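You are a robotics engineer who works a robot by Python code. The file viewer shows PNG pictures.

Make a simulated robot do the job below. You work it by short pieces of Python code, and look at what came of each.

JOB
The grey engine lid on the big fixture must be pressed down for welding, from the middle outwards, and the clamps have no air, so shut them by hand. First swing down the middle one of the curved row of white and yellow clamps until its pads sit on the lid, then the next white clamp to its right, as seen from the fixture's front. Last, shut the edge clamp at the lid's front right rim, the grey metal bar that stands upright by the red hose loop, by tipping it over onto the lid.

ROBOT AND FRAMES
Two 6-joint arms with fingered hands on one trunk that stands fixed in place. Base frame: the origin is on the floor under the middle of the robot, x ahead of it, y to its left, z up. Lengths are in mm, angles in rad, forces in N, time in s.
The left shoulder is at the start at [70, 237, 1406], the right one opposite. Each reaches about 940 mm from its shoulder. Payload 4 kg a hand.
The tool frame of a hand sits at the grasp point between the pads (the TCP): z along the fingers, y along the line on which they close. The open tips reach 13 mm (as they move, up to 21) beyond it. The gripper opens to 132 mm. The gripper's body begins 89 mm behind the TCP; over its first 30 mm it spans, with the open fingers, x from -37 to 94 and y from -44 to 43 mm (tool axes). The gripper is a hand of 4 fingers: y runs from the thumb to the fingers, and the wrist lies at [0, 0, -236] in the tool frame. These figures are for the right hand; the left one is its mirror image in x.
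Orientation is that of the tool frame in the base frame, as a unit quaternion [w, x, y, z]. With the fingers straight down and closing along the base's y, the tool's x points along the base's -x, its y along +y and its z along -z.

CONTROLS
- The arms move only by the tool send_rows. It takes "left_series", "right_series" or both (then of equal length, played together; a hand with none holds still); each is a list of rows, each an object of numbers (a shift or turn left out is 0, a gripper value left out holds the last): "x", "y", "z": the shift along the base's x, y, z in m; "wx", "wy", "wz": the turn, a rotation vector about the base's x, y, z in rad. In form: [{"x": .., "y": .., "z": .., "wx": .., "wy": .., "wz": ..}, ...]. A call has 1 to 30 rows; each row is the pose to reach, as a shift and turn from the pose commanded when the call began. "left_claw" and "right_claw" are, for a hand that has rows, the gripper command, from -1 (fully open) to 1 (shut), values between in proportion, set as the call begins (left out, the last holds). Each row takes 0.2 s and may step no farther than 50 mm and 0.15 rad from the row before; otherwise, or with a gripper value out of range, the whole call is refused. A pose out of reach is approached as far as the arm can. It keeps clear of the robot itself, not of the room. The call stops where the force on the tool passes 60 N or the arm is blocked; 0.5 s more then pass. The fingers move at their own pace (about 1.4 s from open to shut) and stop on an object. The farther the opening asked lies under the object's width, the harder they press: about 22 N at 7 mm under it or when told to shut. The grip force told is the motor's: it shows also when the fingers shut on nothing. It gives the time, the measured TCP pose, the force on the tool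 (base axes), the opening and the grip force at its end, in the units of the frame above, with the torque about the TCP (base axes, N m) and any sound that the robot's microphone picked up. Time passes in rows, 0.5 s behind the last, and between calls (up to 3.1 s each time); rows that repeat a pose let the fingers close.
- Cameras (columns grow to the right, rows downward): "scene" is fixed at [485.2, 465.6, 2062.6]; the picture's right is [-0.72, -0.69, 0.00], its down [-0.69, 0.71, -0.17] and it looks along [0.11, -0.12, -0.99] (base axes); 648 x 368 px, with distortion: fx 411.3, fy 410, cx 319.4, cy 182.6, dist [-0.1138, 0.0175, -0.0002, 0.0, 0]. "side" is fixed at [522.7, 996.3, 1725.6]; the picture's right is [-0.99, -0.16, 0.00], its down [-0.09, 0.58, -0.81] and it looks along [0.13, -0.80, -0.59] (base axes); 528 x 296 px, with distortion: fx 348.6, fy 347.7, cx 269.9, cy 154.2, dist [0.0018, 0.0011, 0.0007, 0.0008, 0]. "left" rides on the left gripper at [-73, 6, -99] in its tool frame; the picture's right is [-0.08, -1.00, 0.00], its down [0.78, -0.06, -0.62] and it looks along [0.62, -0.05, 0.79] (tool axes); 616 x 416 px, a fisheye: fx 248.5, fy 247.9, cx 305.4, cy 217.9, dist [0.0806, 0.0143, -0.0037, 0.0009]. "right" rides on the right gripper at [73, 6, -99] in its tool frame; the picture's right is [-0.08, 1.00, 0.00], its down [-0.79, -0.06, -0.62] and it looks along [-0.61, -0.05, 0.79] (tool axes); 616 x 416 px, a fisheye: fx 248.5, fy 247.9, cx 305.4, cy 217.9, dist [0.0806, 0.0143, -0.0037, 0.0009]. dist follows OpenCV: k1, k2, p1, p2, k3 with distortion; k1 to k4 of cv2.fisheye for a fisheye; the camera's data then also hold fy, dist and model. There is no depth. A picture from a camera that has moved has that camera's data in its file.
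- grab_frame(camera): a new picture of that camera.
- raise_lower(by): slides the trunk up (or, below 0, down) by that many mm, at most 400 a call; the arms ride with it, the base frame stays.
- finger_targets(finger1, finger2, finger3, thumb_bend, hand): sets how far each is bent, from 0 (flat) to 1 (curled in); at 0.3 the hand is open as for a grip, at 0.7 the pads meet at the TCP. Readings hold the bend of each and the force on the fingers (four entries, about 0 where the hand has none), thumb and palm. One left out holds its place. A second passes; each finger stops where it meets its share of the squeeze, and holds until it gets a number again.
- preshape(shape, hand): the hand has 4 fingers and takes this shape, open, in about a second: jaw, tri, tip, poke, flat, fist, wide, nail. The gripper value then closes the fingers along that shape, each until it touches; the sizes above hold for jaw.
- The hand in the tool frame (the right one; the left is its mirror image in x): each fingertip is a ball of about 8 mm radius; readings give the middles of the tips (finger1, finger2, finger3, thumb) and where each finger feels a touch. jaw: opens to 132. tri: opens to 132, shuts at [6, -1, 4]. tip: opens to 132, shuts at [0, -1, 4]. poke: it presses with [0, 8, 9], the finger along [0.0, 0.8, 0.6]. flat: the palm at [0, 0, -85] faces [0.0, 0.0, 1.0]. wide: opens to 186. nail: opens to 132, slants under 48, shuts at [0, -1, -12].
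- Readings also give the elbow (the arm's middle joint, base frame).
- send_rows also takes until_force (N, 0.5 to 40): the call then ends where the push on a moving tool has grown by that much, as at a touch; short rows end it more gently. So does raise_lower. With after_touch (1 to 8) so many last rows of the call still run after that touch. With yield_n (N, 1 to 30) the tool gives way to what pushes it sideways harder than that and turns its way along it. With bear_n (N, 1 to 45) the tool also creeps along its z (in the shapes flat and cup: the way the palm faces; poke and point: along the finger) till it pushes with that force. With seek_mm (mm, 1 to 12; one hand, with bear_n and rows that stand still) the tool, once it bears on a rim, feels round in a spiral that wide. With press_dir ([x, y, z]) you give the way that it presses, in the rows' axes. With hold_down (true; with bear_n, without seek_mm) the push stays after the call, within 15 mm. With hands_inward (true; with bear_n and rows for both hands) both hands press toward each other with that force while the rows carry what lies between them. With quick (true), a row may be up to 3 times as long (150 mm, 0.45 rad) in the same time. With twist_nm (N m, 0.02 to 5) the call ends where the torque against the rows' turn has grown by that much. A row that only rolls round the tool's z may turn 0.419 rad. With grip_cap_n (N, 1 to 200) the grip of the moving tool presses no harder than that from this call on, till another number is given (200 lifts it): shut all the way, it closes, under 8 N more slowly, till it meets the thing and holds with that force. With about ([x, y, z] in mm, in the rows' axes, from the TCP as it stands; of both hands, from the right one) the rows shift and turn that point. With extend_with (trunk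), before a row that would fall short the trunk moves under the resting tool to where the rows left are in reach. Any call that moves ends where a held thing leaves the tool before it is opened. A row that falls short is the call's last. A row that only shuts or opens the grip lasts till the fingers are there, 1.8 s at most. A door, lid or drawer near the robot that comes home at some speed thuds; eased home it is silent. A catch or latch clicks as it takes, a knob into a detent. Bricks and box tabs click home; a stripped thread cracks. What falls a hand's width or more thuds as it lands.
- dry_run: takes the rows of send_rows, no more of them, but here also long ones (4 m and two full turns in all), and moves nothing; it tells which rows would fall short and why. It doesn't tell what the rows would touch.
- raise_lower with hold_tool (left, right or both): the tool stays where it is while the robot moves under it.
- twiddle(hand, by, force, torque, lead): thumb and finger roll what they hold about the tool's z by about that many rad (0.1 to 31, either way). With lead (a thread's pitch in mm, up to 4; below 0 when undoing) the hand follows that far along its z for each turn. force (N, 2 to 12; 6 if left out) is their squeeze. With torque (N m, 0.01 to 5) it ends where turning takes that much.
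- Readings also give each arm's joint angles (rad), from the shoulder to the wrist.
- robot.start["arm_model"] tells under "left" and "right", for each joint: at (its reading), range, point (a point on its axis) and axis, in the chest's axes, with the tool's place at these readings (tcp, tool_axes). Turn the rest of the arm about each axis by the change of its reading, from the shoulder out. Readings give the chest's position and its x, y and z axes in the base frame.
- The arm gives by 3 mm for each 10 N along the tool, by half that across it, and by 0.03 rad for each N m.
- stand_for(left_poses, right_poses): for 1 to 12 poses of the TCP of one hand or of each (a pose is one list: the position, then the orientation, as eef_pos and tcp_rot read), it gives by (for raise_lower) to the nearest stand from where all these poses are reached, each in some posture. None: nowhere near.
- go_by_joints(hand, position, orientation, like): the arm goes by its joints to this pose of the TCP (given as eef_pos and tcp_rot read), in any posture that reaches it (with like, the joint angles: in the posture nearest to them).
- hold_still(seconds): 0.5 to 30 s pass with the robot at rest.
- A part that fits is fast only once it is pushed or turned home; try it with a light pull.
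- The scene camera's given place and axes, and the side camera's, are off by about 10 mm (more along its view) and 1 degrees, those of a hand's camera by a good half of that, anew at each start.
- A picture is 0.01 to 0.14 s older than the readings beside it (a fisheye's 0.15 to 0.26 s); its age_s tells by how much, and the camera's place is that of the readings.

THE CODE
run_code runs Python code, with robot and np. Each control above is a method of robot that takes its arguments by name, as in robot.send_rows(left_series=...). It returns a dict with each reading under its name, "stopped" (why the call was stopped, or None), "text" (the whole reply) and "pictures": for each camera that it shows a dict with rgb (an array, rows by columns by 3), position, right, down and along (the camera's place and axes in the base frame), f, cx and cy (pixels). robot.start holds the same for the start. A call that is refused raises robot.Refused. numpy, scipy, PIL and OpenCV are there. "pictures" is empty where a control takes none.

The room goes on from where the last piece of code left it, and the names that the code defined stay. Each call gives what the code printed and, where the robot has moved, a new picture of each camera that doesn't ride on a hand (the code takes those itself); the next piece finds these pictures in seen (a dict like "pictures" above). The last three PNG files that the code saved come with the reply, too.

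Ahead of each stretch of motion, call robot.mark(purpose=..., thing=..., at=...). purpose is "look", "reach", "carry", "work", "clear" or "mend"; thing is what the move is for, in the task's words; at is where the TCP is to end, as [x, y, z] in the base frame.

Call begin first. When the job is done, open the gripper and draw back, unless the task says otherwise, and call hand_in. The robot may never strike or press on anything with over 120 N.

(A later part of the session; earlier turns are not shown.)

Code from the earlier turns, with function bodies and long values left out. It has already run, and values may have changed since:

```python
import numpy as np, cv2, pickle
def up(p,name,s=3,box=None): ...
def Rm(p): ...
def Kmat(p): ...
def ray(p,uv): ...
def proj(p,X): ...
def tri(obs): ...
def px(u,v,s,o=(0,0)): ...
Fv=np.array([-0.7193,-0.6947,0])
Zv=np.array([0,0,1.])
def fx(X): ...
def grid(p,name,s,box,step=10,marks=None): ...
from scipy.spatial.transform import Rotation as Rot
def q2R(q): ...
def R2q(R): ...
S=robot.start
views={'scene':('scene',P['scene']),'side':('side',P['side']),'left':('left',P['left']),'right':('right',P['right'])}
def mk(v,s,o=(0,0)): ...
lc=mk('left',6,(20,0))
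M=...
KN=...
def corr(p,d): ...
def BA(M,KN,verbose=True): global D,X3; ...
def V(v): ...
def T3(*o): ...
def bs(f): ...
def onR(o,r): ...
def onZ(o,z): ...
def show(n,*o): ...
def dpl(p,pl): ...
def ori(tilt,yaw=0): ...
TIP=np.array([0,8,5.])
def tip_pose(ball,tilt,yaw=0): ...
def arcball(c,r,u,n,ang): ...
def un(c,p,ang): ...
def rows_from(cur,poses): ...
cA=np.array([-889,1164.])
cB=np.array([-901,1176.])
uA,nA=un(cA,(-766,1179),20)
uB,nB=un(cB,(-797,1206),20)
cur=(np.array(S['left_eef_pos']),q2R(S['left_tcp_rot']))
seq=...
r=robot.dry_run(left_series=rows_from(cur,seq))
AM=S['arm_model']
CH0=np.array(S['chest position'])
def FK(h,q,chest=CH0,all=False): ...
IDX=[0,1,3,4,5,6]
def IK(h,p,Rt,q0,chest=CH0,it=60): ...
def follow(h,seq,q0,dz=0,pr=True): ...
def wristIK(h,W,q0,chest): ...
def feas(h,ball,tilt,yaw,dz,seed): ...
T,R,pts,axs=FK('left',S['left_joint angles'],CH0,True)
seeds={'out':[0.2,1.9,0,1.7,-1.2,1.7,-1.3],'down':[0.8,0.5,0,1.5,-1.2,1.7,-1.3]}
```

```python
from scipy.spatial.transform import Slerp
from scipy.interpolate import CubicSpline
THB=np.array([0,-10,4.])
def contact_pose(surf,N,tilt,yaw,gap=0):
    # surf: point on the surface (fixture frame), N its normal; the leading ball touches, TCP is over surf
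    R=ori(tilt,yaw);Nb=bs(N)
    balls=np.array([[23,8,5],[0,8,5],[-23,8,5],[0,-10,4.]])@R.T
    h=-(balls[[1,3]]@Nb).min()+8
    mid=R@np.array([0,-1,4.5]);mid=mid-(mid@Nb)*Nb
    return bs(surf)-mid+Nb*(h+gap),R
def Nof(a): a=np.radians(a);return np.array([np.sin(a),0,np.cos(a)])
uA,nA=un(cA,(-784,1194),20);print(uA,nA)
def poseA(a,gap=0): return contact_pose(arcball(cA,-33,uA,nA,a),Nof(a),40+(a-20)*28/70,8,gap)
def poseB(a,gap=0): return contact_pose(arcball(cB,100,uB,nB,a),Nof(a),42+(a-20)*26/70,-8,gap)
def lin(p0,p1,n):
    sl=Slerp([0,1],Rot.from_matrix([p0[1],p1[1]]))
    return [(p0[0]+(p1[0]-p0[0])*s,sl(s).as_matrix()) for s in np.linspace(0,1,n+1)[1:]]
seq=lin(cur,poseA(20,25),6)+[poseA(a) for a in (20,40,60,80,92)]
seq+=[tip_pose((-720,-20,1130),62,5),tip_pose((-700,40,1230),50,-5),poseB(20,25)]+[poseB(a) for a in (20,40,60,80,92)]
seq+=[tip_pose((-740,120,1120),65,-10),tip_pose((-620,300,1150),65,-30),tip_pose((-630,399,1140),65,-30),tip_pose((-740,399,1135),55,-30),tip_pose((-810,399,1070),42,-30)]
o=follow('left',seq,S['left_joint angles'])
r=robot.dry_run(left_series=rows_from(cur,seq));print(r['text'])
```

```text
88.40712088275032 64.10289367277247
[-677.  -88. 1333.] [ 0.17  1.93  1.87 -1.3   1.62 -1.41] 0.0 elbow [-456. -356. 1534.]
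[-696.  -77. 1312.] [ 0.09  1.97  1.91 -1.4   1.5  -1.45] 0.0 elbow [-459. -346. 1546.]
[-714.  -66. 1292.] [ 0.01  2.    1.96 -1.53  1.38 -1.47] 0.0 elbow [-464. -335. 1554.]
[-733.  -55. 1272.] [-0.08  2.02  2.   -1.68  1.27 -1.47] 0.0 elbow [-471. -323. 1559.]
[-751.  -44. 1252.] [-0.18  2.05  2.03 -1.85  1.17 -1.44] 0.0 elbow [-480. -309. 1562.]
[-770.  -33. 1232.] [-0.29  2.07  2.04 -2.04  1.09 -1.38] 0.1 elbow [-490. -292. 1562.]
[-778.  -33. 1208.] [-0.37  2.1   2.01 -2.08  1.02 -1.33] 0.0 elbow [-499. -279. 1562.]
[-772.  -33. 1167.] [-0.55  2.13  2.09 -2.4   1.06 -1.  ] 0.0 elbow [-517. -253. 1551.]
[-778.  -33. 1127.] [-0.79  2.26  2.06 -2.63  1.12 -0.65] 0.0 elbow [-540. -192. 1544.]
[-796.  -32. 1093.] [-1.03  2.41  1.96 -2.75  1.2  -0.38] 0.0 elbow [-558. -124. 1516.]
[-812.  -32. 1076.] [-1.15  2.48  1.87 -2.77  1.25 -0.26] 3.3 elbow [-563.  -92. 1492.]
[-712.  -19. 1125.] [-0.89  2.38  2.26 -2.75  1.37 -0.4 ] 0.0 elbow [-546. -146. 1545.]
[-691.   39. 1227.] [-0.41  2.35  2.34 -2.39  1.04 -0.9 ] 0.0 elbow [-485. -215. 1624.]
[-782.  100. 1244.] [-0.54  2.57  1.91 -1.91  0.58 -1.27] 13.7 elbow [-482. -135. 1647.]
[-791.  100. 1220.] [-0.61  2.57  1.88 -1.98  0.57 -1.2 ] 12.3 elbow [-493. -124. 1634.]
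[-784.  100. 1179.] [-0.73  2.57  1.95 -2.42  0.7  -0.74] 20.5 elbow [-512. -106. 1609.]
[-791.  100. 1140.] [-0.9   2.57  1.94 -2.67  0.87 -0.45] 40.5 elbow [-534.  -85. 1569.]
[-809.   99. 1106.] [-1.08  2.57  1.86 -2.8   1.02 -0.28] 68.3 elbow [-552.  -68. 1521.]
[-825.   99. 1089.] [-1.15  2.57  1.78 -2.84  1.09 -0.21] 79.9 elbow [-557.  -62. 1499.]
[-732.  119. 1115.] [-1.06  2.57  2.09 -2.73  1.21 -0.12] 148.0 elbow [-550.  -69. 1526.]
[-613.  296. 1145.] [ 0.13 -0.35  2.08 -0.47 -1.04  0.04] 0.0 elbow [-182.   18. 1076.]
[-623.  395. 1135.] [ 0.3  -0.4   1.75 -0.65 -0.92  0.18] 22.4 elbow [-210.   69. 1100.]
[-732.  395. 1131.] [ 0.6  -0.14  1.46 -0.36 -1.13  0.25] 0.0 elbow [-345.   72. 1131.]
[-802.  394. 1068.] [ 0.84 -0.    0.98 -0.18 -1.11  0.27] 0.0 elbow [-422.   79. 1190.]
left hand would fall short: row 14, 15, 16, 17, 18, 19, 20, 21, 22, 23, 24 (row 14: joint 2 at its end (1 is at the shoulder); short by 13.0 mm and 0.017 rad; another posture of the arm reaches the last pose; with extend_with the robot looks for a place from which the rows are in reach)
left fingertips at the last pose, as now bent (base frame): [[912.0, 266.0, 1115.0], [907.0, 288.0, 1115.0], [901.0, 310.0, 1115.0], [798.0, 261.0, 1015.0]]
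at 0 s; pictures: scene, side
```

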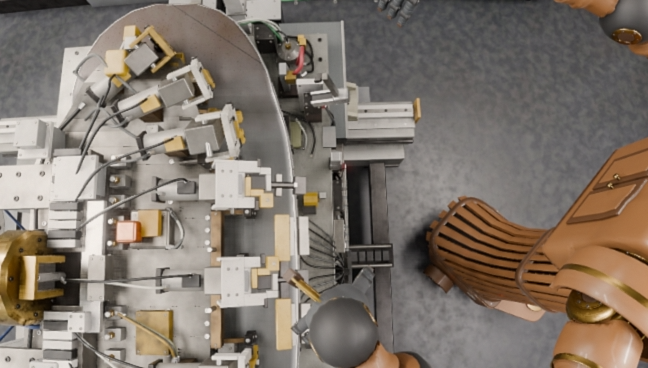

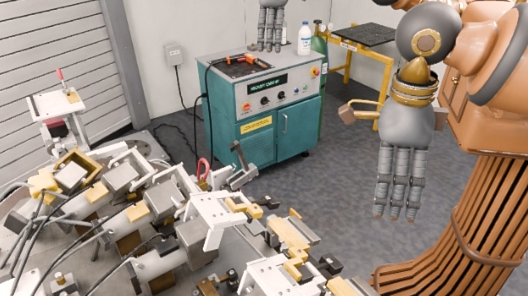

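```python
q0=np.array(S['left_joint angles'])
tail=seq[5:]
for nm,seed in [('unflipped',[0.6,0.8,0,2.0,-2.4,1.7,-2.2]),('flipped',[0.6,0.8,0,2.0,0.7,-1.7,0.9])]:
    print(nm);o=follow('left',tail,seed)
    q1=o[0][0]
    for s in np.linspace(0,1,9):
        T,R,pts,axs=FK('left',q0+(q1-q0)*s,CH0,True);print('   ',np.round(fx(T)),np.round(fx(R[:,2]),2),np.round(fx(pts[3])))
```

```text
unflipped
[-770.  -33. 1232.] [ 0.33  1.07  2.04 -2.59  1.85 -2.05] 0.1 elbow [-495. -288. 1252.]
[-778.  -33. 1208.] [ 0.28  1.04  2.01 -2.63  1.79 -2.05] 0.0 elbow [-489. -288. 1242.]
[-772.  -33. 1167.] [ 0.1   1.01  2.09 -2.84  1.66 -1.97] 0.0 elbow [-462. -305. 1220.]
[-778.  -33. 1127.] [-0.01  0.89  2.09 -2.86  1.54 -1.96] 99.0 elbow [-429. -302. 1180.]
[-796.  -32. 1093.] [-0.07  0.76  2.06 -2.86  1.42 -1.97] 196.9 elbow [-397. -290. 1146.]
[-812.  -32. 1076.] [-0.08  0.7   2.03 -2.86  1.34 -1.96] 248.1 elbow [-383. -280. 1130.]
[-712.  -19. 1125.] [-0.18  0.81  2.34 -2.86  1.61 -1.95] 184.2 elbow [-385. -317. 1156.]
[-691.   39. 1227.] [ 0.24  0.79  2.34 -2.86  1.89 -2.23] 22.6 elbow [-457. -242. 1169.]
[-782.  100. 1244.] [ 0.61  0.54  1.91 -2.86  1.89 -2.59] 49.1 elbow [-488. -116. 1172.]
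[-791.  100. 1220.] [ 0.56  0.55  1.88 -2.86  1.82 -2.57] 49.3 elbow [-482. -124. 1164.]
[-784.  100. 1179.] [ 0.38  0.54  1.97 -2.86  1.64 -2.51] 90.5 elbow [-446. -153. 1132.]
[-791.  100. 1140.] [ 0.24  0.51  1.99 -2.86  1.43 -2.45] 142.1 elbow [-412. -173. 1109.]
[-809.   99. 1106.] [ 0.16  0.47  1.95 -2.86  1.22 -2.39] 194.2 elbow [-387. -182. 1095.]
[-825.   99. 1089.] [ 0.14  0.45  1.89 -2.86  1.1  -2.34] 224.0 elbow [-378. -181. 1091.]
[-732.  119. 1115.] [ 0.05  0.33  2.2  -2.86  1.33 -2.48] 237.2 elbow [-329. -172. 1068.]
[-613.  296. 1145.] [ 0.14 -0.34  2.25 -2.86  1.27 -3.  ] 284.0 elbow [-187.   18. 1075.]
[-623.  395. 1135.] [ 0.28 -0.4   1.99 -2.86  1.14 -3.  ] 304.8 elbow [-206.   65. 1098.]
[-732.  395. 1131.] [ 0.59 -0.13  1.61 -2.86  1.25 -2.94] 231.9 elbow [-343.   67. 1127.]
[-802.  394. 1068.] [ 0.83  0.    1.06 -2.86  1.18 -2.89] 167.7 elbow [-421.   77. 1187.]
    [-659.  -99. 1353.] [-0. -0. -1.] [-455. -365. 1518.]
    [-680. -102. 1325.] [-0.08 -0.03 -1.  ] [-467. -366. 1484.]
    [-699. -100. 1301.] [-0.16 -0.06 -0.99] [-477. -364. 1450.]
    [-717.  -94. 1280.] [-0.24 -0.07 -0.97] [-486. -358. 1415.]
    [-732.  -86. 1262.] [-0.33 -0.08 -0.94] [-492. -350. 1381.]
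    [-746.  -74. 1249.] [-0.41 -0.08 -0.91] [-496. -338. 1347.]
    [-757.  -61. 1239.] [-0.49 -0.09 -0.87] [-498. -324. 1314.]
    [-765.  -47. 1233.] [-0.57 -0.09 -0.82] [-497. -307. 1282.]
    [-770.  -33. 1232.] [-0.64 -0.09 -0.77] [-495. -288. 1252.]
flipped
[-770.  -33. 1232.] [ 0.33  1.07  2.04  0.55 -1.85  1.1 ] 0.1 elbow [-495. -288. 1252.]
[-778.  -33. 1208.] [ 0.28  1.05  2.01  0.51 -1.79  1.09] 0.0 elbow [-489. -289. 1242.]
[-772.  -33. 1167.] [ 0.1   1.01  2.09  0.3  -1.66  1.18] 0.0 elbow [-462. -306. 1220.]
[-778.  -33. 1127.] [-0.01  0.88  2.06  0.01 -1.52  1.17] 0.0 elbow [-428. -300. 1177.]
[-796.  -32. 1093.] [-0.05  0.73  1.96 -0.26 -1.33  1.17] 0.1 elbow [-395. -282. 1139.]
[-812.  -32. 1076.] [-0.05  0.66  1.87 -0.41 -1.21  1.2 ] 0.0 elbow [-381. -268. 1122.]
[-712.  -19. 1125.] [-0.16  0.76  2.26 -0.23 -1.53  1.17] 0.0 elbow [-379. -307. 1145.]
[-691.   39. 1227.] [ 0.24  0.79  2.34  0.22 -1.89  0.91] 0.0 elbow [-457. -242. 1169.]
[-782.  100. 1244.] [ 0.61  0.54  1.91  0.15 -1.88  0.55] 0.0 elbow [-488. -115. 1171.]
[-791.  100. 1220.] [ 0.56  0.55  1.88  0.15 -1.81  0.57] 0.0 elbow [-482. -123. 1164.]
[-784.  100. 1179.] [ 0.38  0.53  1.95  0.04 -1.62  0.63] 0.0 elbow [-445. -151. 1131.]
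[-791.  100. 1140.] [ 0.25  0.49  1.94 -0.11 -1.39  0.69] 0.2 elbow [-411. -168. 1107.]
[-809.   99. 1106.] [ 0.17  0.45  1.85 -0.26 -1.14  0.76] 0.1 elbow [-386. -174. 1093.]
[-825.   99. 1089.] [ 0.16  0.43  1.77 -0.36 -0.99  0.83] 0.0 elbow [-378. -173. 1089.]
[-732.  119. 1115.] [ 0.07  0.3   2.06 -0.38 -1.21  0.68] 0.0 elbow [-328. -160. 1066.]
[-613.  296. 1145.] [ 0.13 -0.35  2.08 -0.47 -1.04  0.04] 0.0 elbow [-182.   18. 1076.]
[-623.  395. 1135.] [ 0.3  -0.4   1.75 -0.65 -0.92  0.18] 22.4 elbow [-210.   69. 1100.]
[-732.  395. 1131.] [ 0.6  -0.14  1.46 -0.36 -1.13  0.25] 0.0 elbow [-345.   72. 1131.]
[-802.  394. 1068.] [ 0.84 -0.    0.98 -0.18 -1.11  0.27] 0.0 elbow [-422.   79. 1190.]
    [-659.  -99. 1353.] [-0. -0. -1.] [-455. -365. 1518.]
    [-655.   32. 1361.] [ 0.03  0.53 -0.85] [-467. -366. 1484.]
    [-659.  125. 1429.] [ 0.01  0.9  -0.44] [-477. -364. 1450.]
    [-694.  156. 1512.] [-0.14  0.99  0.02] [-486. -358. 1415.]
    [-758.  132. 1560.] [-0.43  0.84  0.32] [-492. -350. 1381.]
    [-828.   80. 1540.] [-0.76  0.57  0.32] [-496. -339. 1347.]
    [-867.   28. 1453.] [-0.96  0.29  0.04] [-498. -324. 1314.]
    [-848.   -8. 1335.] [-0.92  0.08 -0.39] [-497. -307. 1283.]
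    [-770.  -33. 1232.] [-0.64 -0.09 -0.77] [-495. -288. 1252.]
at 0 s; pictures: none, as the robot has not moved
```

```python
def wr(h,ball,tilt,yaw,dz,seed):
    p,R=tip_pose(ball,tilt,yaw);W=p-236.4*R[:,2];ch=CH0+[0,0,dz]
    q,e,ax,sv=wristIK(h,W,seed,ch)
    if e>1 or sv<60: return None
    q[4]=0;q[5]=1.0
    T,Rr,pts,axs=FK(h,q,ch,True);a=axs[4]
    z0=Rr[:,2]-(Rr[:,2]@a)*a;z1=R[:,2]-(R[:,2]@a)*a
    q4=np.arctan2(np.cross(z0,z1)@a,z0@z1);q5=np.arccos(-a@R[:,2])
    return q4,q5,q[1]
def cell(*a):
    r=wr(*a)
    if r is None: return '    .     '
    if r[1]>1.98: return '    w     '
    return '%s%5.2f/%.1f'%('*' if -2.8<r[0]<0 else ' ',r[0],r[1])
KP=[('A20',arcball(cA,-33,uA,nA+8,20)),('A55',arcball(cA,-33,uA,nA+8,55)),('A90',arcball(cA,-33,uA,nA+8,90)),('B20',arcball(cB,100,uB,nB+8,20)),('B90',arcball(cB,100,uB,nB+8,90)),('E0',(-650,399,1138)),('E2',(-810,399,1075))]
for dz in (0,-200):
    for nm,ball in KP:
        print(dz,nm,'yaw -50,-30,-10,10,30,50')
        for tilt in (20,40,60,80):
            print('  ',tilt,' '.join([cell('left',ball,tilt,yaw,dz,seeds['down']) for yaw in (-50,-30,-10,10,30,50)]))
```

```text
0 A20 yaw -50,-30,-10,10,30,50
   20     .      *-1.93/1.6 *-2.18/1.8     w          w          w     
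   40     .          .          .      *-2.68/1.8     w          w     
   60     .          .          .       -3.13/1.7   2.65/1.9   2.32/2.0
   80     .          .          .        2.61/1.4   2.23/1.6   1.95/1.7
0 A55 yaw -50,-30,-10,10,30,50
   20     .      *-1.98/1.4 *-2.22/1.7 *-2.46/1.9     w          w     
   40     .          .          .      *-2.78/1.7   3.12/2.0     w     
   60     .          .          .        3.00/1.5   2.61/1.7   2.34/1.9
   80     .          .        2.62/1.0   2.46/1.3   2.16/1.5   1.94/1.7
0 A90 yaw -50,-30,-10,10,30,50
   20 *-2.02/1.4 *-2.18/1.5 *-2.38/1.6 *-2.59/1.7 *-2.79/1.9  -2.94/2.0
   40     .          .      *-2.57/1.2  -2.90/1.5   3.07/1.8   2.85/1.9
   60     .          .       -3.10/1.0   2.91/1.3   2.60/1.6   2.38/1.7
   80   0.92/0.4   2.18/0.5   2.51/0.8   2.37/1.1   2.13/1.3   1.96/1.6
0 B20 yaw -50,-30,-10,10,30,50
   20 *-2.42/2.0     w          w          w          w          w     
   40 *-2.13/1.4 *-2.51/1.6  -2.93/1.8   2.94/1.9     w          w     
   60     .      *-2.69/1.1   3.10/1.5   2.61/1.6   2.25/1.7   2.06/1.9
   80     .        3.06/0.7   2.73/1.1   2.27/1.2   1.90/1.4   1.72/1.7
0 B90 yaw -50,-30,-10,10,30,50
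   20 *-2.49/1.7 *-2.65/1.7  -2.84/1.8  -3.03/1.8   3.10/1.9   3.00/1.9
   40 *-2.25/1.2 *-2.62/1.3  -2.99/1.5   2.96/1.6   2.70/1.7   2.56/1.8
   60 *-2.15/0.6  -2.83/0.8   2.99/1.1   2.59/1.3   2.29/1.5   2.16/1.7
   80 *-1.53/0.2   2.88/0.4   2.49/0.8   2.13/1.0   1.87/1.3   1.78/1.6
0 E0 yaw -50,-30,-10,10,30,50
   20   3.06/1.8   2.88/1.8   2.74/1.8   2.66/1.8   2.66/1.9     .     
   40   3.06/1.5   2.69/1.5   2.40/1.5   2.23/1.6   2.24/1.8     .     
   60   3.10/1.1   2.56/1.1     .          .          .          .     
   80  -3.06/0.6   2.36/0.5     .          .          .          .     
0 E2 yaw -50,-30,-10,10,30,50
   20     .          .          .          .          .          .     
   40  -2.96/1.1   2.97/1.1   2.66/1.2     .          .          .     
   60  -2.86/0.8   2.81/0.8   2.30/0.9     .          .          .     
   80 *-2.47/0.3   2.29/0.4   1.67/0.7     .          .          .     
-200 A20 yaw -50,-30,-10,10,30,50
   20     w          w          w          w          w          w     
   40     .          .          w          w          w          w     
   60     .          .          .          w          w          w     
   80     .          .          .        2.99/1.8   2.31/1.8   1.90/1.8
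-200 A55 yaw -50,-30,-10,10,30,50
   20     w          w          w          w          w          w     
   40     .          .          .          w          w          w     
   60     .          .          .       -2.96/1.9     w          w     
   80     .          .          .        2.90/1.7   2.30/1.7   1.92/1.8
-200 A90 yaw -50,-30,-10,10,30,50
   20 *-2.03/1.9 *-2.16/1.9     w          w          w          w     
   40     .          .          .      *-2.74/2.0     w          w     
   60     .          .          .       -3.03/1.7   2.69/1.9     w     
   80     .          .          .        2.80/1.5   2.33/1.6   1.99/1.7
-200 B20 yaw -50,-30,-10,10,30,50
   20     w          w          w          w          w          w     
   40 *-2.24/1.9     w          w          w          w          w     
   60 *-1.95/1.2 *-2.49/1.6  -3.12/1.9   2.57/1.9   2.17/1.9     w     
   80     .          .        3.00/1.5   2.39/1.5   1.94/1.6   1.66/1.7
-200 B90 yaw -50,-30,-10,10,30,50
   20     w          w          w          w          w          w     
   40 *-2.18/1.6 *-2.53/1.7  -2.94/1.9     w          w          w     
   60 *-1.99/0.9 *-2.55/1.2  -3.09/1.6   2.68/1.7   2.29/1.8   2.08/1.9
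   80     .       -2.98/0.8   2.89/1.2   2.39/1.3   1.98/1.5   1.75/1.7
-200 E0 yaw -50,-30,-10,10,30,50
   20     w          w          w          w          w          .     
   40   3.06/1.9   2.69/1.9   2.41/1.9   2.26/1.9     w          .     
   60   3.07/1.6     .          .          .          .          .     
   80   3.12/1.1     .          .          .          .          .     
-200 E2 yaw -50,-30,-10,10,30,50
   20     .          .          .          .          .          .     
   40  -2.98/1.5   2.99/1.5   2.70/1.5     .          .          .     
   60  -2.90/1.2   2.89/1.2   2.44/1.3   2.15/1.4     .          .     
   80  -2.82/0.8   2.75/0.8   2.12/0.9   1.74/1.2     .          .
at 0 s; pictures: none, as the robot has not moved
```

```python
def poseA(a,gap=0): s=(a-20)/70;return contact_pose(arcball(cA,-33,uA,nA,a),Nof(a),38+10*s,6-18*s,gap)
def poseB(a,gap=0): s=(a-20)/70;return contact_pose(arcball(cB,112,uB,nB,a),Nof(a),42+12*s,-22-12*s,gap)
t2=[poseA(20,60),poseA(20,25)]+[poseA(a) for a in (20,30,40,50,60,70,80,92)]
t2+=[tip_pose((-760,-10,1100),46,-14),tip_pose((-715,40,1170),44,-16),tip_pose((-730,80,1235),42,-20),poseB(20,25)]+[poseB(a) for a in (20,40,60,80,92)]+[tip_pose((-740,130,1130),60,-36)]
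o=follow('left',t2,[0.6,0.8,0,2.0,-2.4,1.7,-2.2])
qa=o[-1][0]
for tgt in [tip_pose((-620,380,1160),70,-30),tip_pose((-630,399,1150),70,-35)]:
    qb,e=IK('left',*tgt,[0.3,-0.3,0,1.8,-0.5,-1,0.1]);print(np.round(qb[IDX],2),e)
    for s in np.linspace(0,1,9):
        T,R,pts,axs=FK('left',qa+(qb-qa)*s,CH0,True);print('   ',np.round(fx(T)),np.round(fx(R[:,2]),2),np.round(fx(R[:,1]),2),np.round(fx(pts[3])))
```

```text
[-758.  -33. 1264.] [ 0.4   1.12  2.06 -2.47  1.91 -2.06] 0.1 elbow [-504. -290. 1273.]
[-770.  -33. 1231.] [ 0.32  1.1   2.03 -2.51  1.82 -2.06] 0.1 elbow [-496. -295. 1263.]
[-778.  -33. 1208.] [ 0.28  1.08  2.   -2.55  1.77 -2.06] 0.0 elbow [-490. -295. 1253.]
[-774.  -33. 1187.] [ 0.16  1.16  2.03 -2.53  1.65 -2.  ] 0.0 elbow [-482. -319. 1268.]
[-773.  -33. 1167.] [ 0.05  1.22  2.05 -2.53  1.52 -1.96] 0.0 elbow [-476. -337. 1284.]
[-773.  -33. 1148.] [-0.05  1.27  2.05 -2.55  1.4  -1.92] 0.0 elbow [-472. -349. 1298.]
[-777.  -33. 1129.] [-0.12  1.29  2.04 -2.59  1.29 -1.9 ] 0.0 elbow [-468. -356. 1304.]
[-785.  -33. 1111.] [-0.17  1.28  2.01 -2.64  1.2  -1.92] 0.0 elbow [-463. -359. 1299.]
[-795.  -33. 1094.] [-0.19  1.24  1.97 -2.68  1.11 -1.97] 0.0 elbow [-457. -359. 1286.]
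[-811.  -34. 1077.] [-0.19  1.18  1.89 -2.72  1.01 -2.05] 0.0 elbow [-450. -356. 1267.]
[-751.  -12. 1098.] [-0.3   1.36  2.1  -2.68  1.09 -1.84] 0.1 elbow [-464. -368. 1324.]
[-706.   37. 1168.] [ 0.03  1.1   2.25 -2.61  1.5  -2.11] 0.0 elbow [-463. -327. 1245.]
[-721.   77. 1233.] [ 0.38  0.84  2.16 -2.6   1.78 -2.43] 0.0 elbow [-486. -231. 1195.]
[-783.  111. 1244.] [ 0.57  0.66  1.91 -2.73  1.76 -2.68] 0.0 elbow [-497. -155. 1184.]
[-791.  111. 1220.] [ 0.53  0.66  1.88 -2.74  1.69 -2.69] 0.0 elbow [-490. -161. 1177.]
[-785.  111. 1179.] [ 0.37  0.71  1.93 -2.72  1.5  -2.66] 0.1 elbow [-469. -201. 1163.]
[-791.  111. 1141.] [ 0.25  0.74  1.9  -2.71  1.29 -2.67] 0.1 elbow [-451. -229. 1157.]
[-809.  110. 1107.] [ 0.18  0.75  1.81 -2.69  1.08 -2.74] 0.1 elbow [-440. -242. 1152.]
[-825.  110. 1089.] [ 0.17  0.74  1.74 -2.66  0.95 -2.81] 0.0 elbow [-438. -242. 1150.]
[-733.  125. 1126.] [-0.02  0.78  2.08 -2.83  0.99 -2.55] 0.0 elbow [-410. -285. 1151.]
[ 0.23 -0.4   1.86 -0.65 -0.83  0.12] 39.235030578216936
    [-733.  125. 1126.] [-0.7   0.51 -0.5 ] [-0.4   0.29  0.87] [-410. -285. 1151.]
    [-683.  209. 1142.] [-0.52  0.78 -0.36] [-0.74 -0.19  0.65] [-388. -251. 1118.]
    [-646.  265. 1194.] [-0.4   0.91 -0.07] [-0.92 -0.4   0.03] [-364. -211. 1091.]
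    [-635.  286. 1256.] [-0.41  0.88  0.24] [-0.76 -0.19 -0.62] [-338. -169. 1071.]
    [-649.  279. 1300.] [-0.53  0.72  0.45] [-0.32  0.31 -0.89] [-311. -124. 1059.]
    [-676.  264. 1304.] [-0.72  0.51  0.47] [ 0.16  0.78 -0.6 ] [-283.  -78. 1055.]
    [-695.  263. 1268.] [-0.89  0.35  0.3 ] [0.39 0.92 0.07] [-253.  -32. 1059.]
    [-686.  293. 1207.] [-0.95  0.33 -0.01] [0.22 0.66 0.72] [-223.   11. 1071.]
    [-636.  355. 1150.] [-0.84  0.44 -0.32] [-0.25  0.22  0.94] [-193.   52. 1091.]
[ 0.26 -0.4   1.8  -0.51 -0.82  0.07] 0.40388858271006
    [-733.  125. 1126.] [-0.7   0.51 -0.5 ] [-0.4   0.29  0.87] [-410. -285. 1151.]
    [-683.  210. 1141.] [-0.51  0.78 -0.36] [-0.75 -0.19  0.64] [-389. -250. 1118.]
    [-648.  267. 1193.] [-0.39  0.92 -0.07] [-0.92 -0.39  0.01] [-366. -209. 1091.]
    [-640.  289. 1255.] [-0.4   0.88  0.24] [-0.75 -0.17 -0.64] [-341. -165. 1072.]
    [-657.  284. 1296.] [-0.53  0.72  0.44] [-0.28  0.34 -0.9 ] [-315. -119. 1060.]
    [-684.  274. 1296.] [-0.72  0.52  0.45] [ 0.21  0.79 -0.58] [-288.  -72. 1057.]
    [-701.  281. 1256.] [-0.88  0.39  0.26] [0.43 0.89 0.12] [-260.  -26. 1062.]
    [-686.  322. 1195.] [-0.92  0.4  -0.05] [0.23 0.62 0.75] [-231.   19. 1075.]
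    [-624.  395. 1144.] [-0.77  0.54 -0.34] [-0.28  0.2   0.94] [-201.   60. 1095.]
at 0 s; pictures: none, as the robot has not moved
```

```python
for dz in (50,0,-100,-200):
    for nm,ball in [('E0',(-640,399,1135)),('E1',(-740,399,1135)),('E2',(-805,399,1075))]:
        print(dz,nm,'yaw -90,-80,-70,-60,-50')
        for tilt in (30,45,60,75):
            print('  ',tilt,' '.join([cell('left',ball,tilt,yaw,dz,seeds['down']) for yaw in (-90,-80,-70,-60,-50)]))
```

```text
50 E0 yaw -90,-80,-70,-60,-50
   30 *-2.75/1.7  -2.85/1.6  -2.97/1.6  -3.11/1.6   3.04/1.6
   45 *-2.49/1.4 *-2.65/1.4  -2.83/1.4  -3.02/1.4   3.05/1.3
   60 *-2.22/1.2 *-2.42/1.1 *-2.65/1.1  -2.91/1.0   3.10/1.0
   75 *-1.88/1.0 *-2.10/0.8 *-2.38/0.7 *-2.72/0.6  -3.09/0.6
50 E1 yaw -90,-80,-70,-60,-50
   30 *-2.66/1.5 *-2.74/1.5  -2.84/1.5  -2.96/1.5  -3.08/1.4
   45 *-2.38/1.3 *-2.51/1.3 *-2.66/1.2  -2.85/1.2  -3.04/1.2
   60 *-2.07/1.1 *-2.23/1.0 *-2.45/1.0 *-2.71/0.9  -2.99/0.9
   75 *-1.70/1.0 *-1.86/0.8 *-2.11/0.7 *-2.47/0.6  -2.89/0.5
50 E2 yaw -90,-80,-70,-60,-50
   30     .          .          .       -2.88/1.1  -3.01/1.1
   45     .          .      *-2.54/1.0 *-2.73/1.0  -2.94/0.9
   60     .      *-2.01/0.9 *-2.22/0.8 *-2.50/0.7  -2.83/0.6
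   75     .          .      *-1.67/0.6 *-1.95/0.4 *-2.48/0.3
0 E0 yaw -90,-80,-70,-60,-50
   30 *-2.74/1.8  -2.85/1.7  -2.97/1.7  -3.11/1.7   3.03/1.7
   45 *-2.49/1.5 *-2.65/1.5  -2.83/1.5  -3.03/1.5   3.04/1.4
   60 *-2.24/1.3 *-2.44/1.2 *-2.68/1.2  -2.93/1.1   3.08/1.1
   75 *-1.95/1.0 *-2.18/0.9 *-2.47/0.8 *-2.78/0.8  -3.12/0.7
0 E1 yaw -90,-80,-70,-60,-50
   30 *-2.67/1.6 *-2.74/1.6  -2.84/1.6  -2.96/1.6  -3.08/1.6
   45 *-2.39/1.4 *-2.52/1.4 *-2.67/1.4  -2.85/1.3  -3.05/1.3
   60 *-2.11/1.2 *-2.27/1.1 *-2.49/1.1 *-2.74/1.0  -3.00/1.0
   75 *-1.77/1.0 *-1.95/0.9 *-2.22/0.8 *-2.56/0.7  -2.94/0.6
0 E2 yaw -90,-80,-70,-60,-50
   30     .          .      *-2.79/1.2  -2.90/1.3  -3.01/1.3
   45     .      *-2.43/1.1 *-2.57/1.1 *-2.75/1.1  -2.95/1.1
   60     .      *-2.11/1.0 *-2.31/0.9 *-2.57/0.8  -2.87/0.8
   75     .      *-1.67/0.8 *-1.87/0.7 *-2.20/0.5 *-2.68/0.4
-100 E0 yaw -90,-80,-70,-60,-50
   30 *-2.72/1.9  -2.83/1.9  -2.96/1.9  -3.10/1.9   3.03/1.9
   45 *-2.48/1.7 *-2.64/1.7  -2.83/1.7  -3.04/1.7   3.03/1.7
   60 *-2.26/1.4 *-2.47/1.4 *-2.70/1.4  -2.96/1.4   3.05/1.4
   75 *-2.03/1.1 *-2.28/1.1 *-2.57/1.0  -2.86/1.0   3.12/1.0
-100 E1 yaw -90,-80,-70,-60,-50
   30 *-2.67/1.7 *-2.75/1.7  -2.85/1.7  -2.96/1.7  -3.08/1.7
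   45 *-2.41/1.6 *-2.53/1.6 *-2.68/1.5  -2.86/1.5  -3.05/1.5
   60 *-2.15/1.4 *-2.31/1.3 *-2.52/1.3 *-2.76/1.2  -3.01/1.2
   75 *-1.87/1.1 *-2.07/1.0 *-2.34/0.9 *-2.65/0.9  -2.97/0.9
-100 E2 yaw -90,-80,-70,-60,-50
   30     .          .       -2.81/1.5  -2.91/1.5  -3.02/1.5
   45 *-2.38/1.4 *-2.47/1.3 *-2.61/1.3 *-2.77/1.3  -2.96/1.3
   60 *-2.07/1.2 *-2.21/1.1 *-2.40/1.1 *-2.64/1.0  -2.90/1.0
   75 *-1.72/1.1 *-1.87/0.9 *-2.11/0.8 *-2.44/0.7  -2.81/0.7
-200 E0 yaw -90,-80,-70,-60,-50
   30     w          w          w          w          w     
   45 *-2.47/1.9 *-2.63/1.9  -2.82/1.9  -3.03/1.9   3.03/1.9
   60 *-2.27/1.6 *-2.47/1.6 *-2.71/1.6  -2.97/1.6   3.04/1.6
   75 *-2.08/1.3 *-2.33/1.2 *-2.61/1.3  -2.90/1.3   3.08/1.2
-200 E1 yaw -90,-80,-70,-60,-50
   30 *-2.69/1.8 *-2.76/1.8  -2.85/1.8  -2.96/1.8  -3.08/1.8
   45 *-2.43/1.7 *-2.54/1.7 *-2.69/1.7  -2.86/1.7  -3.05/1.7
   60 *-2.18/1.5 *-2.34/1.4 *-2.54/1.4 *-2.77/1.4  -3.02/1.4
   75 *-1.94/1.2 *-2.15/1.1 *-2.41/1.1 *-2.69/1.1  -2.99/1.1
-200 E2 yaw -90,-80,-70,-60,-50
   30     .          .       -2.83/1.6  -2.92/1.6  -3.03/1.6
   45 *-2.42/1.5 *-2.51/1.5 *-2.64/1.5 *-2.79/1.5  -2.96/1.5
   60 *-2.13/1.4 *-2.26/1.3 *-2.45/1.2 *-2.67/1.2  -2.91/1.2
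   75 *-1.83/1.2 *-1.99/1.0 *-2.24/0.9 *-2.54/0.9  -2.86/0.9
at 0 s; pictures: none, as the robot has not moved
```

```python
def rep(r,h='left'):
    print('stopped',r['stopped'],'t',r['t'],'tcp',np.round(fx(np.array(r[h+'_eef_pos'])),1),'F',np.round(fx(np.array(r[h+'_force'])),1),'q',r[h+'_joint angles'],'chest',r['chest position'])
    for l in r['text'].split('\n'):
        if not l.startswith(('right_','left_eef','left_tcp','chest','trunk','left_joint','left_elbow','left_shape','t:')): print('   ',l)
def snap(name,cams_=('left',)):
    for c in cams_:
        p=robot.grab_frame(camera=c)['pictures'][c];views[name+c]=(c,p)
p,R=poseA(20,60)
robot.mark(purpose='reach',thing='middle white and yellow clamp',at=[float(v) for v in poseA(20,0)[0]])
r=robot.go_by_joints(hand='left',position=[float(v) for v in p],orientation=[float(v) for v in R2q(R)],like=[0.4,1.12,0,2.06,-2.47,1.91,-2.06])
rep(r);cur=(p,R)
snap('a1',('left','side','scene'))
up(views['a1left'][1],'a.png',3)
```

```text
stopped None t 2.6 tcp [-758.3  -33.1 1264. ] F [0.4 0.9 0. ] q [0.398, 1.115, 0.0, 2.061, -2.477, 1.904, -2.063] chest [1.9, -0.6, 1406.6]
    left_force: [0.3, -0.9, 0.0]
    left_ft_torque: [-0.01, 0.01, -0.01]
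    left_grip_width: 132.1
    left_grasp_force: 0.1
    left_bend: [0.3, 0.3, 0.3, 0.3]
    left_finger forces: [0.1, 0.1, 0.0, 0.0, 0.0, 0.0]
    left_fingertips: [[-23.5, 73.7, 5.3], [-0.2, 74.2, 5.1], [23.2, 73.9, 4.9], [0.3, -75.6, 4.7]]
at 3 s; pictures: scene, side, a.png
```

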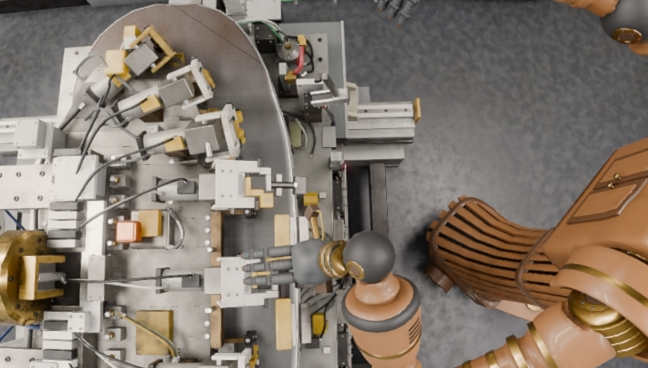

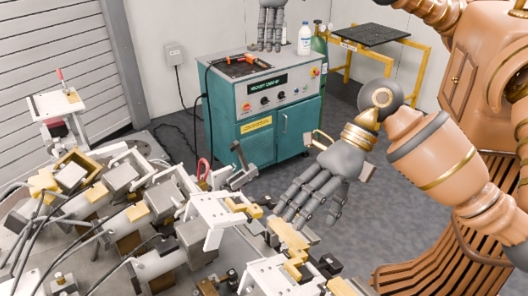

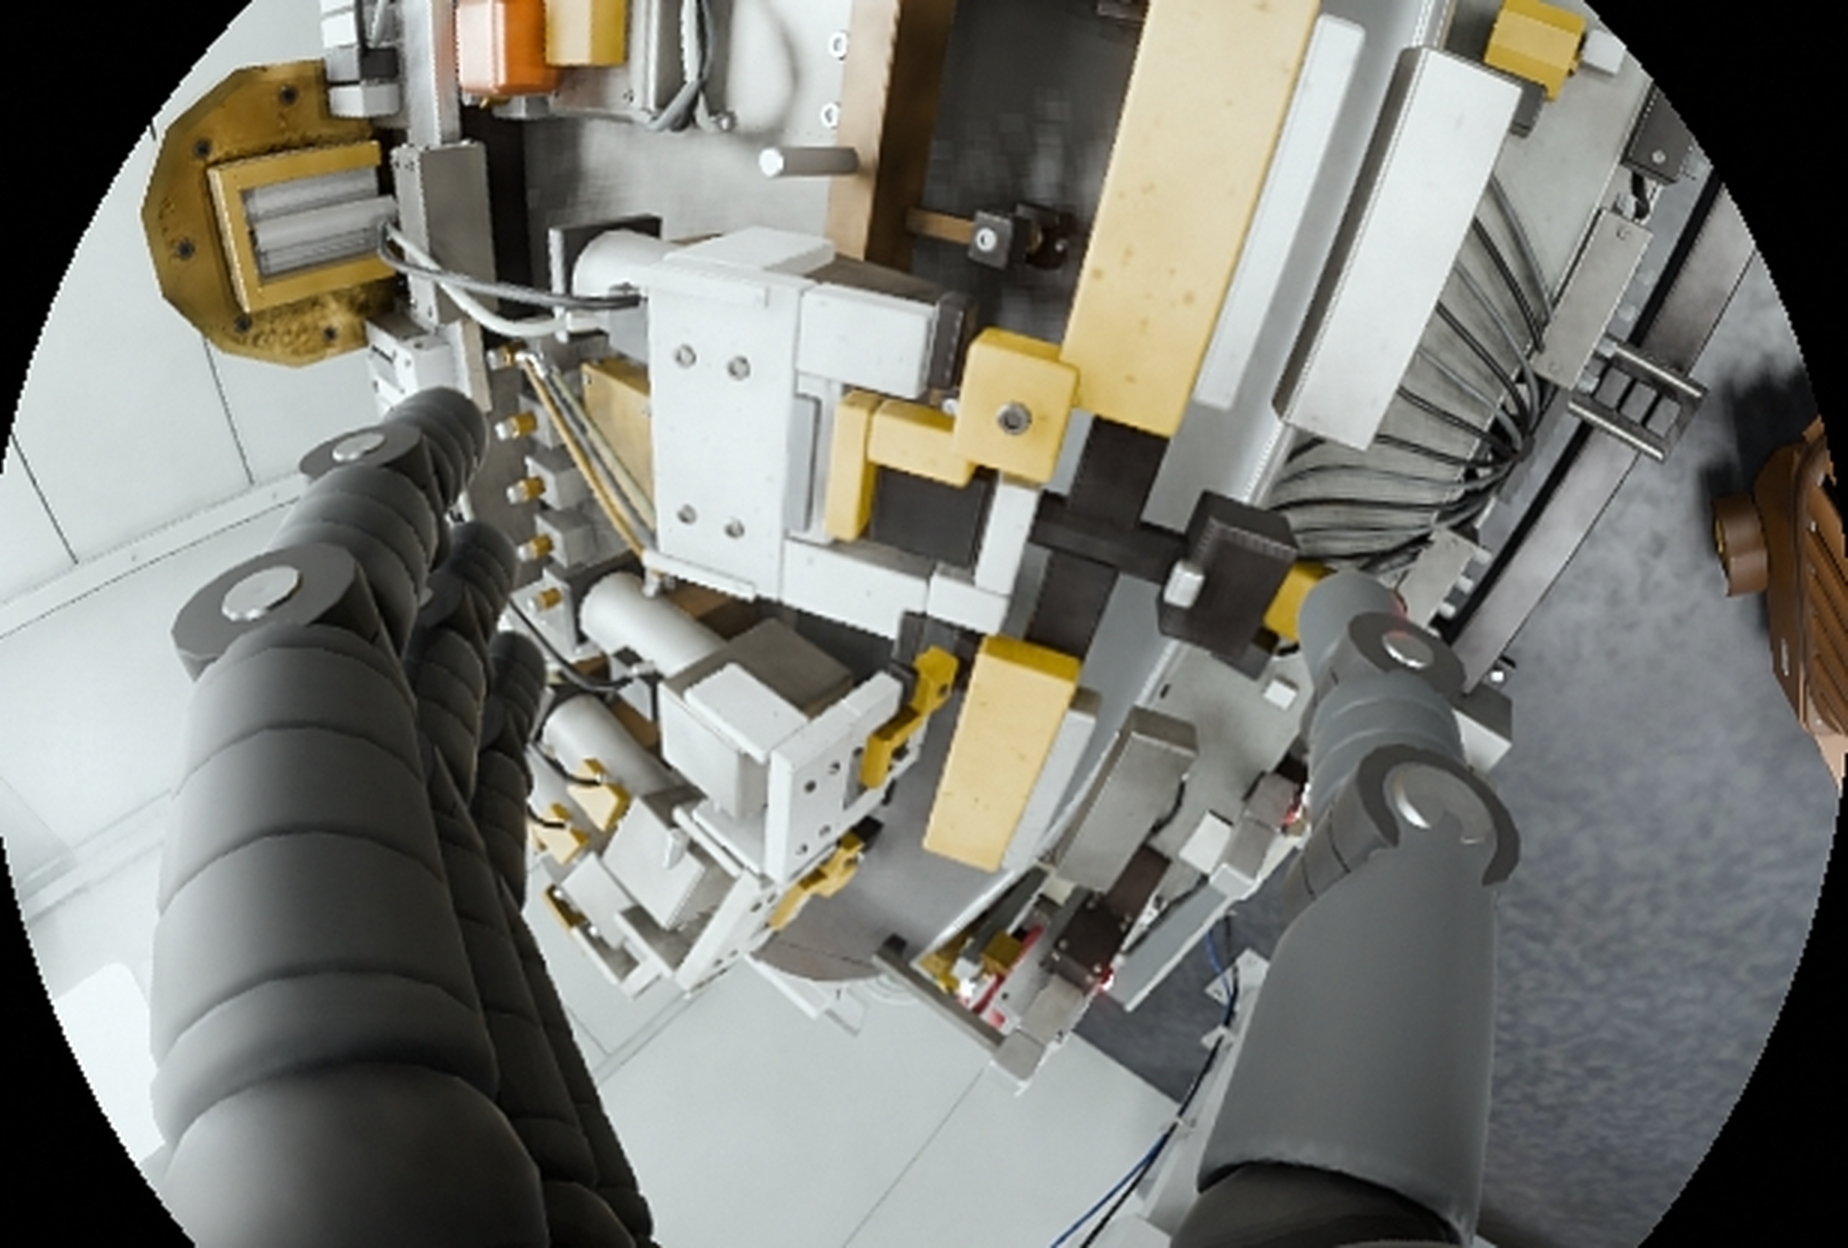

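```python
a1=mk('a1left',3)
for k,o in {'Ah1':a1(684,356),'Ah2':a1(738,367),'Ah3':a1(686,513),'Ah4':a1(734,528),'Ayel':a1(1013,417),'Atip':a1(1184,583),'YL_fr':a1(1079,660),'YL_fl':a1(999,868),'YL_rl':a1(923,848),'YR_fl':a1(1170,437),'WR_fl':a1(1367,450),'AtipFR':a1(1297,545)}.items():
    print(k,np.round(proj(V('a1left'),X3[k])[0]-o[1],1));M[k].append(o)
M['Lh1']=[lc(510,506),a1(812,786)];M['Lh2']=[lc(561,492),a1(835,768)];M['Lh3']=[lc(414,698),a1(803,848)];M['Lh4']=[lc(462,678),a1(825,833)]
M['Lyel']=[lc(793,440),a1(943,688)]
BA(M,KN)
```

```text
Ah1 [-1.6  2.8]
Ah2 [-1.2  2.5]
Ah3 [-0.8  2.6]
Ah4 [-0.5  2.2]
Ayel [-3.6  2.3]
Atip [-3.6  2.5]
YL_fr [-3.9  9.1]
YL_fl [-1.4  1.1]
YL_rl [ 1.4 -2.9]
YR_fl [-3.6  0.6]
WR_fl [-3.6  1. ]
AtipFR [-2.8  3.2]
scene [-2.4  5.4  7.3] [ 0.21  0.53 -0.48]
side [-1.8 -1.9 10.7] [-0.1   0.17  0.31]
left [6.5 2.  8.6] [ 1.21 -0.34 -0.44]
right [-0.9  1.8 -0.9] [ 0.05 -0.16  0.24]
Bh1 [-883.  161. 1227.] [[-0.1, -0.1], [0.1, 0.0]]
Bh2 [-867.  161. 1221.] [[0.1, 0.1], [-0.1, -0.0]]
Bh3 [-882.  109. 1225.] [[-0.1, -0.1], [0.1, 0.0]]
Bh4 [-866.  109. 1220.] [[-0.0, -0.0], [0.0, 0.0]]
Ah1 [-870.  -40. 1213.] [[-0.0, -0.0], [0.0, -0.0], [0.0, 0.0]]
Ah2 [-854.  -40. 1207.] [[-0.1, 0.1], [0.0, -0.1], [0.0, -0.0]]
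Ah3 [-869.  -92. 1214.] [[-0.4, -0.1], [0.0, -0.1], [0.2, 0.1]]
Ah4 [-853.  -92. 1208.] [[-0.4, 0.1], [0.0, -0.2], [0.2, 0.0]]
Byel [-792.  102. 1203.] [[0.1, 0.1], [-0.1, -0.0]]
Btip [-736.  139. 1171.] [[0.0, 0.0], [-0.1, -0.0]]
Ayel [-779.  -30. 1189.] [[0.3, 0.1], [0.2, 0.1], [-0.1, -0.1]]
Atip [-731.  -64. 1163.] [[-0.1, -0.1], [0.2, 0.6], [-0.3, -0.2]]
AtipFR [-710.  -45. 1149.] [[-0.4, -0.3], [-0.0, -0.0], [-0.1, 0.1], [0.2, 0.1]]
AtipFL [-710.  -82. 1148.] [[-0.3, -0.0], [-0.0, 0.1]]
BtipFL [-714.  121. 1159.] [[0.0, 0.0], [-0.1, -0.0]]
YL_rr [-777. -105. 1178.] [[0.2, 0.4], [0.1, -0.2]]
YL_fr [-747. -104. 1168.] [[-0.5, -0.3], [0.7, -0.4], [-0.8, 1.9], [0.1, 3.2]]
YL_fl [-744. -207. 1174.] [[-0.0, 0.3], [0.4, 0.1], [-0.4, -0.1]]
YL_rl [-772. -206. 1187.] [[1.1, -0.5], [-0.3, 0.5], [-0.2, -0.6]]
YR_fr [-749.   74. 1172.] [[0.3, 0.3], [-0.4, -0.1]]
YR_fl [-747.  -25. 1173.] [[0.3, 0.2], [0.8, -0.0], [-0.2, -0.3]]
WL_fr [-705. -115. 1160.] [[0.1, -0.1], [-0.1, -0.0]]
WR_fl [-706.  -12. 1157.] [[0.4, 0.2], [0.4, -0.1], [-0.1, -0.2]]
boltL [-859. -217. 1049.] [[0.1, 0.1], [-0.0, -0.1]]
boltR [-865.   93. 1049.] [[-0.1, -0.1], [0.1, 0.0]]
scrL [-928. -222. 1081.] [[-0.2, -0.3], [-0.0, 0.2]]
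scrR [-934.   85. 1081.] [[-0.1, -0.1], [0.2, 0.0]]
brk [-900. -236. 1051.] [[0.0, 0.0], [-0.0, -0.0]]
sl1 [-505.  545.  488.] [[0.0, 0.0], [0.0, 0.0]]
sl2 [-424.  546.  491.] [[0.0, 0.0], [0.0, 0.0]]
sl3 [-343.  548.  488.] [[0.1, 0.1], [0.1, 0.1]]
ph1 [-684.  672.  830.] [[-0.0, -0.1], [0.0, -0.1]]
ph2 [-683.  601.  832.] [[0.0, 0.0], [-0.0, 0.0]]
pcorner [-605.  781.  762.] [[0.0, 0.0], [-0.0, 0.0]]
brass [-778.  598.  926.] [[0.1, 0.1], [-0.0, 0.1]]
cable [-713.  284.  831.] [[-0.3, -0.3], [-0.0, -0.4]]
sq [-678.  159.  844.] [[-0.1, -0.0], [-0.0, -0.1]]
bartop [-670.  399. 1153.] [[0.2, 0.2], [0.0, 0.0], [-0.0, 0.2]]
plscr [-735.  425. 1036.] [[-0.0, -0.0], [0.0, 0.0]]
Lh1 [-839. -241. 1176.] [[0.0, 0.0], [-0.0, -0.0]]
Lh2 [-838. -241. 1160.] [[-0.1, -0.1], [0.1, 0.1]]
Lh3 [-838. -291. 1179.] [[-0.2, -0.2], [0.3, 0.2]]
Lh4 [-836. -291. 1165.] [[-0.0, -0.0], [0.0, 0.0]]
Lyel [-829. -235. 1084.] [[-0.6, -0.7], [1.0, 0.5]]
side [-0.2 -0.4]
side [ 0.2 -0. ]
side [ 0.1 -0.3]
side [ 0. -0.]
side [-0.1 -0.2]
side [-0.5 -0.2]
scene [0.1 0.4]
scene [-0.3 -0.1]
scene [-0.5 -0.2]
at 3 s; pictures: none, as the robot has not moved
```

```python
M['YL_fr']=M['YL_fr'][:3];M.pop('YL_rl')
T1=np.array(r['left_fingertips'])@q2R(r['left_tcp_rot']).T+r['left_eef_pos']
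BA(M,KN,False)
grid(V('a1left'),'a.png',4,(90,100,520,260),marks=proj(V('a1left'),T1))
grid(V('a1side'),'b.png',14,(260,180,360,245),marks=proj(V('a1side'),T1))
grid(V('a1scene'),'c.png',14,(225,235,305,300),marks=proj(V('a1scene'),T1))
for k in ['Ah1','Ah2','Ayel','Atip','Lh1','Lh2','Lyel','Bh1','Byel']: print(k,np.round(fx(X3[k]),1))
```

```text
scene [-3.2  4.   6.4] [ 0.33  0.48 -0.52]
side [-2.6 -2.  10.5] [-0.09  0.11  0.38]
left [6.4 2.1 8.7] [ 1.21 -0.31 -0.36]
right [-0.9  1.9 -0.9] [-0.05 -0.14  0.19]
Ah1 [-869.9  -40.5 1213.4]
Ah2 [-853.9  -40.1 1207.4]
Ayel [-779.3  -30.2 1189.6]
Atip [-731.6  -64.  1162.9]
Lh1 [-839.  -241.8 1175.6]
Lh2 [-838.2 -241.7 1160.1]
Lyel [-829.9 -236.6 1083. ]
Bh1 [-883.4  160.7 1227.3]
Byel [-792.5  101.7 1202.8]
at 3 s; pictures: a.png, b.png, c.png
```

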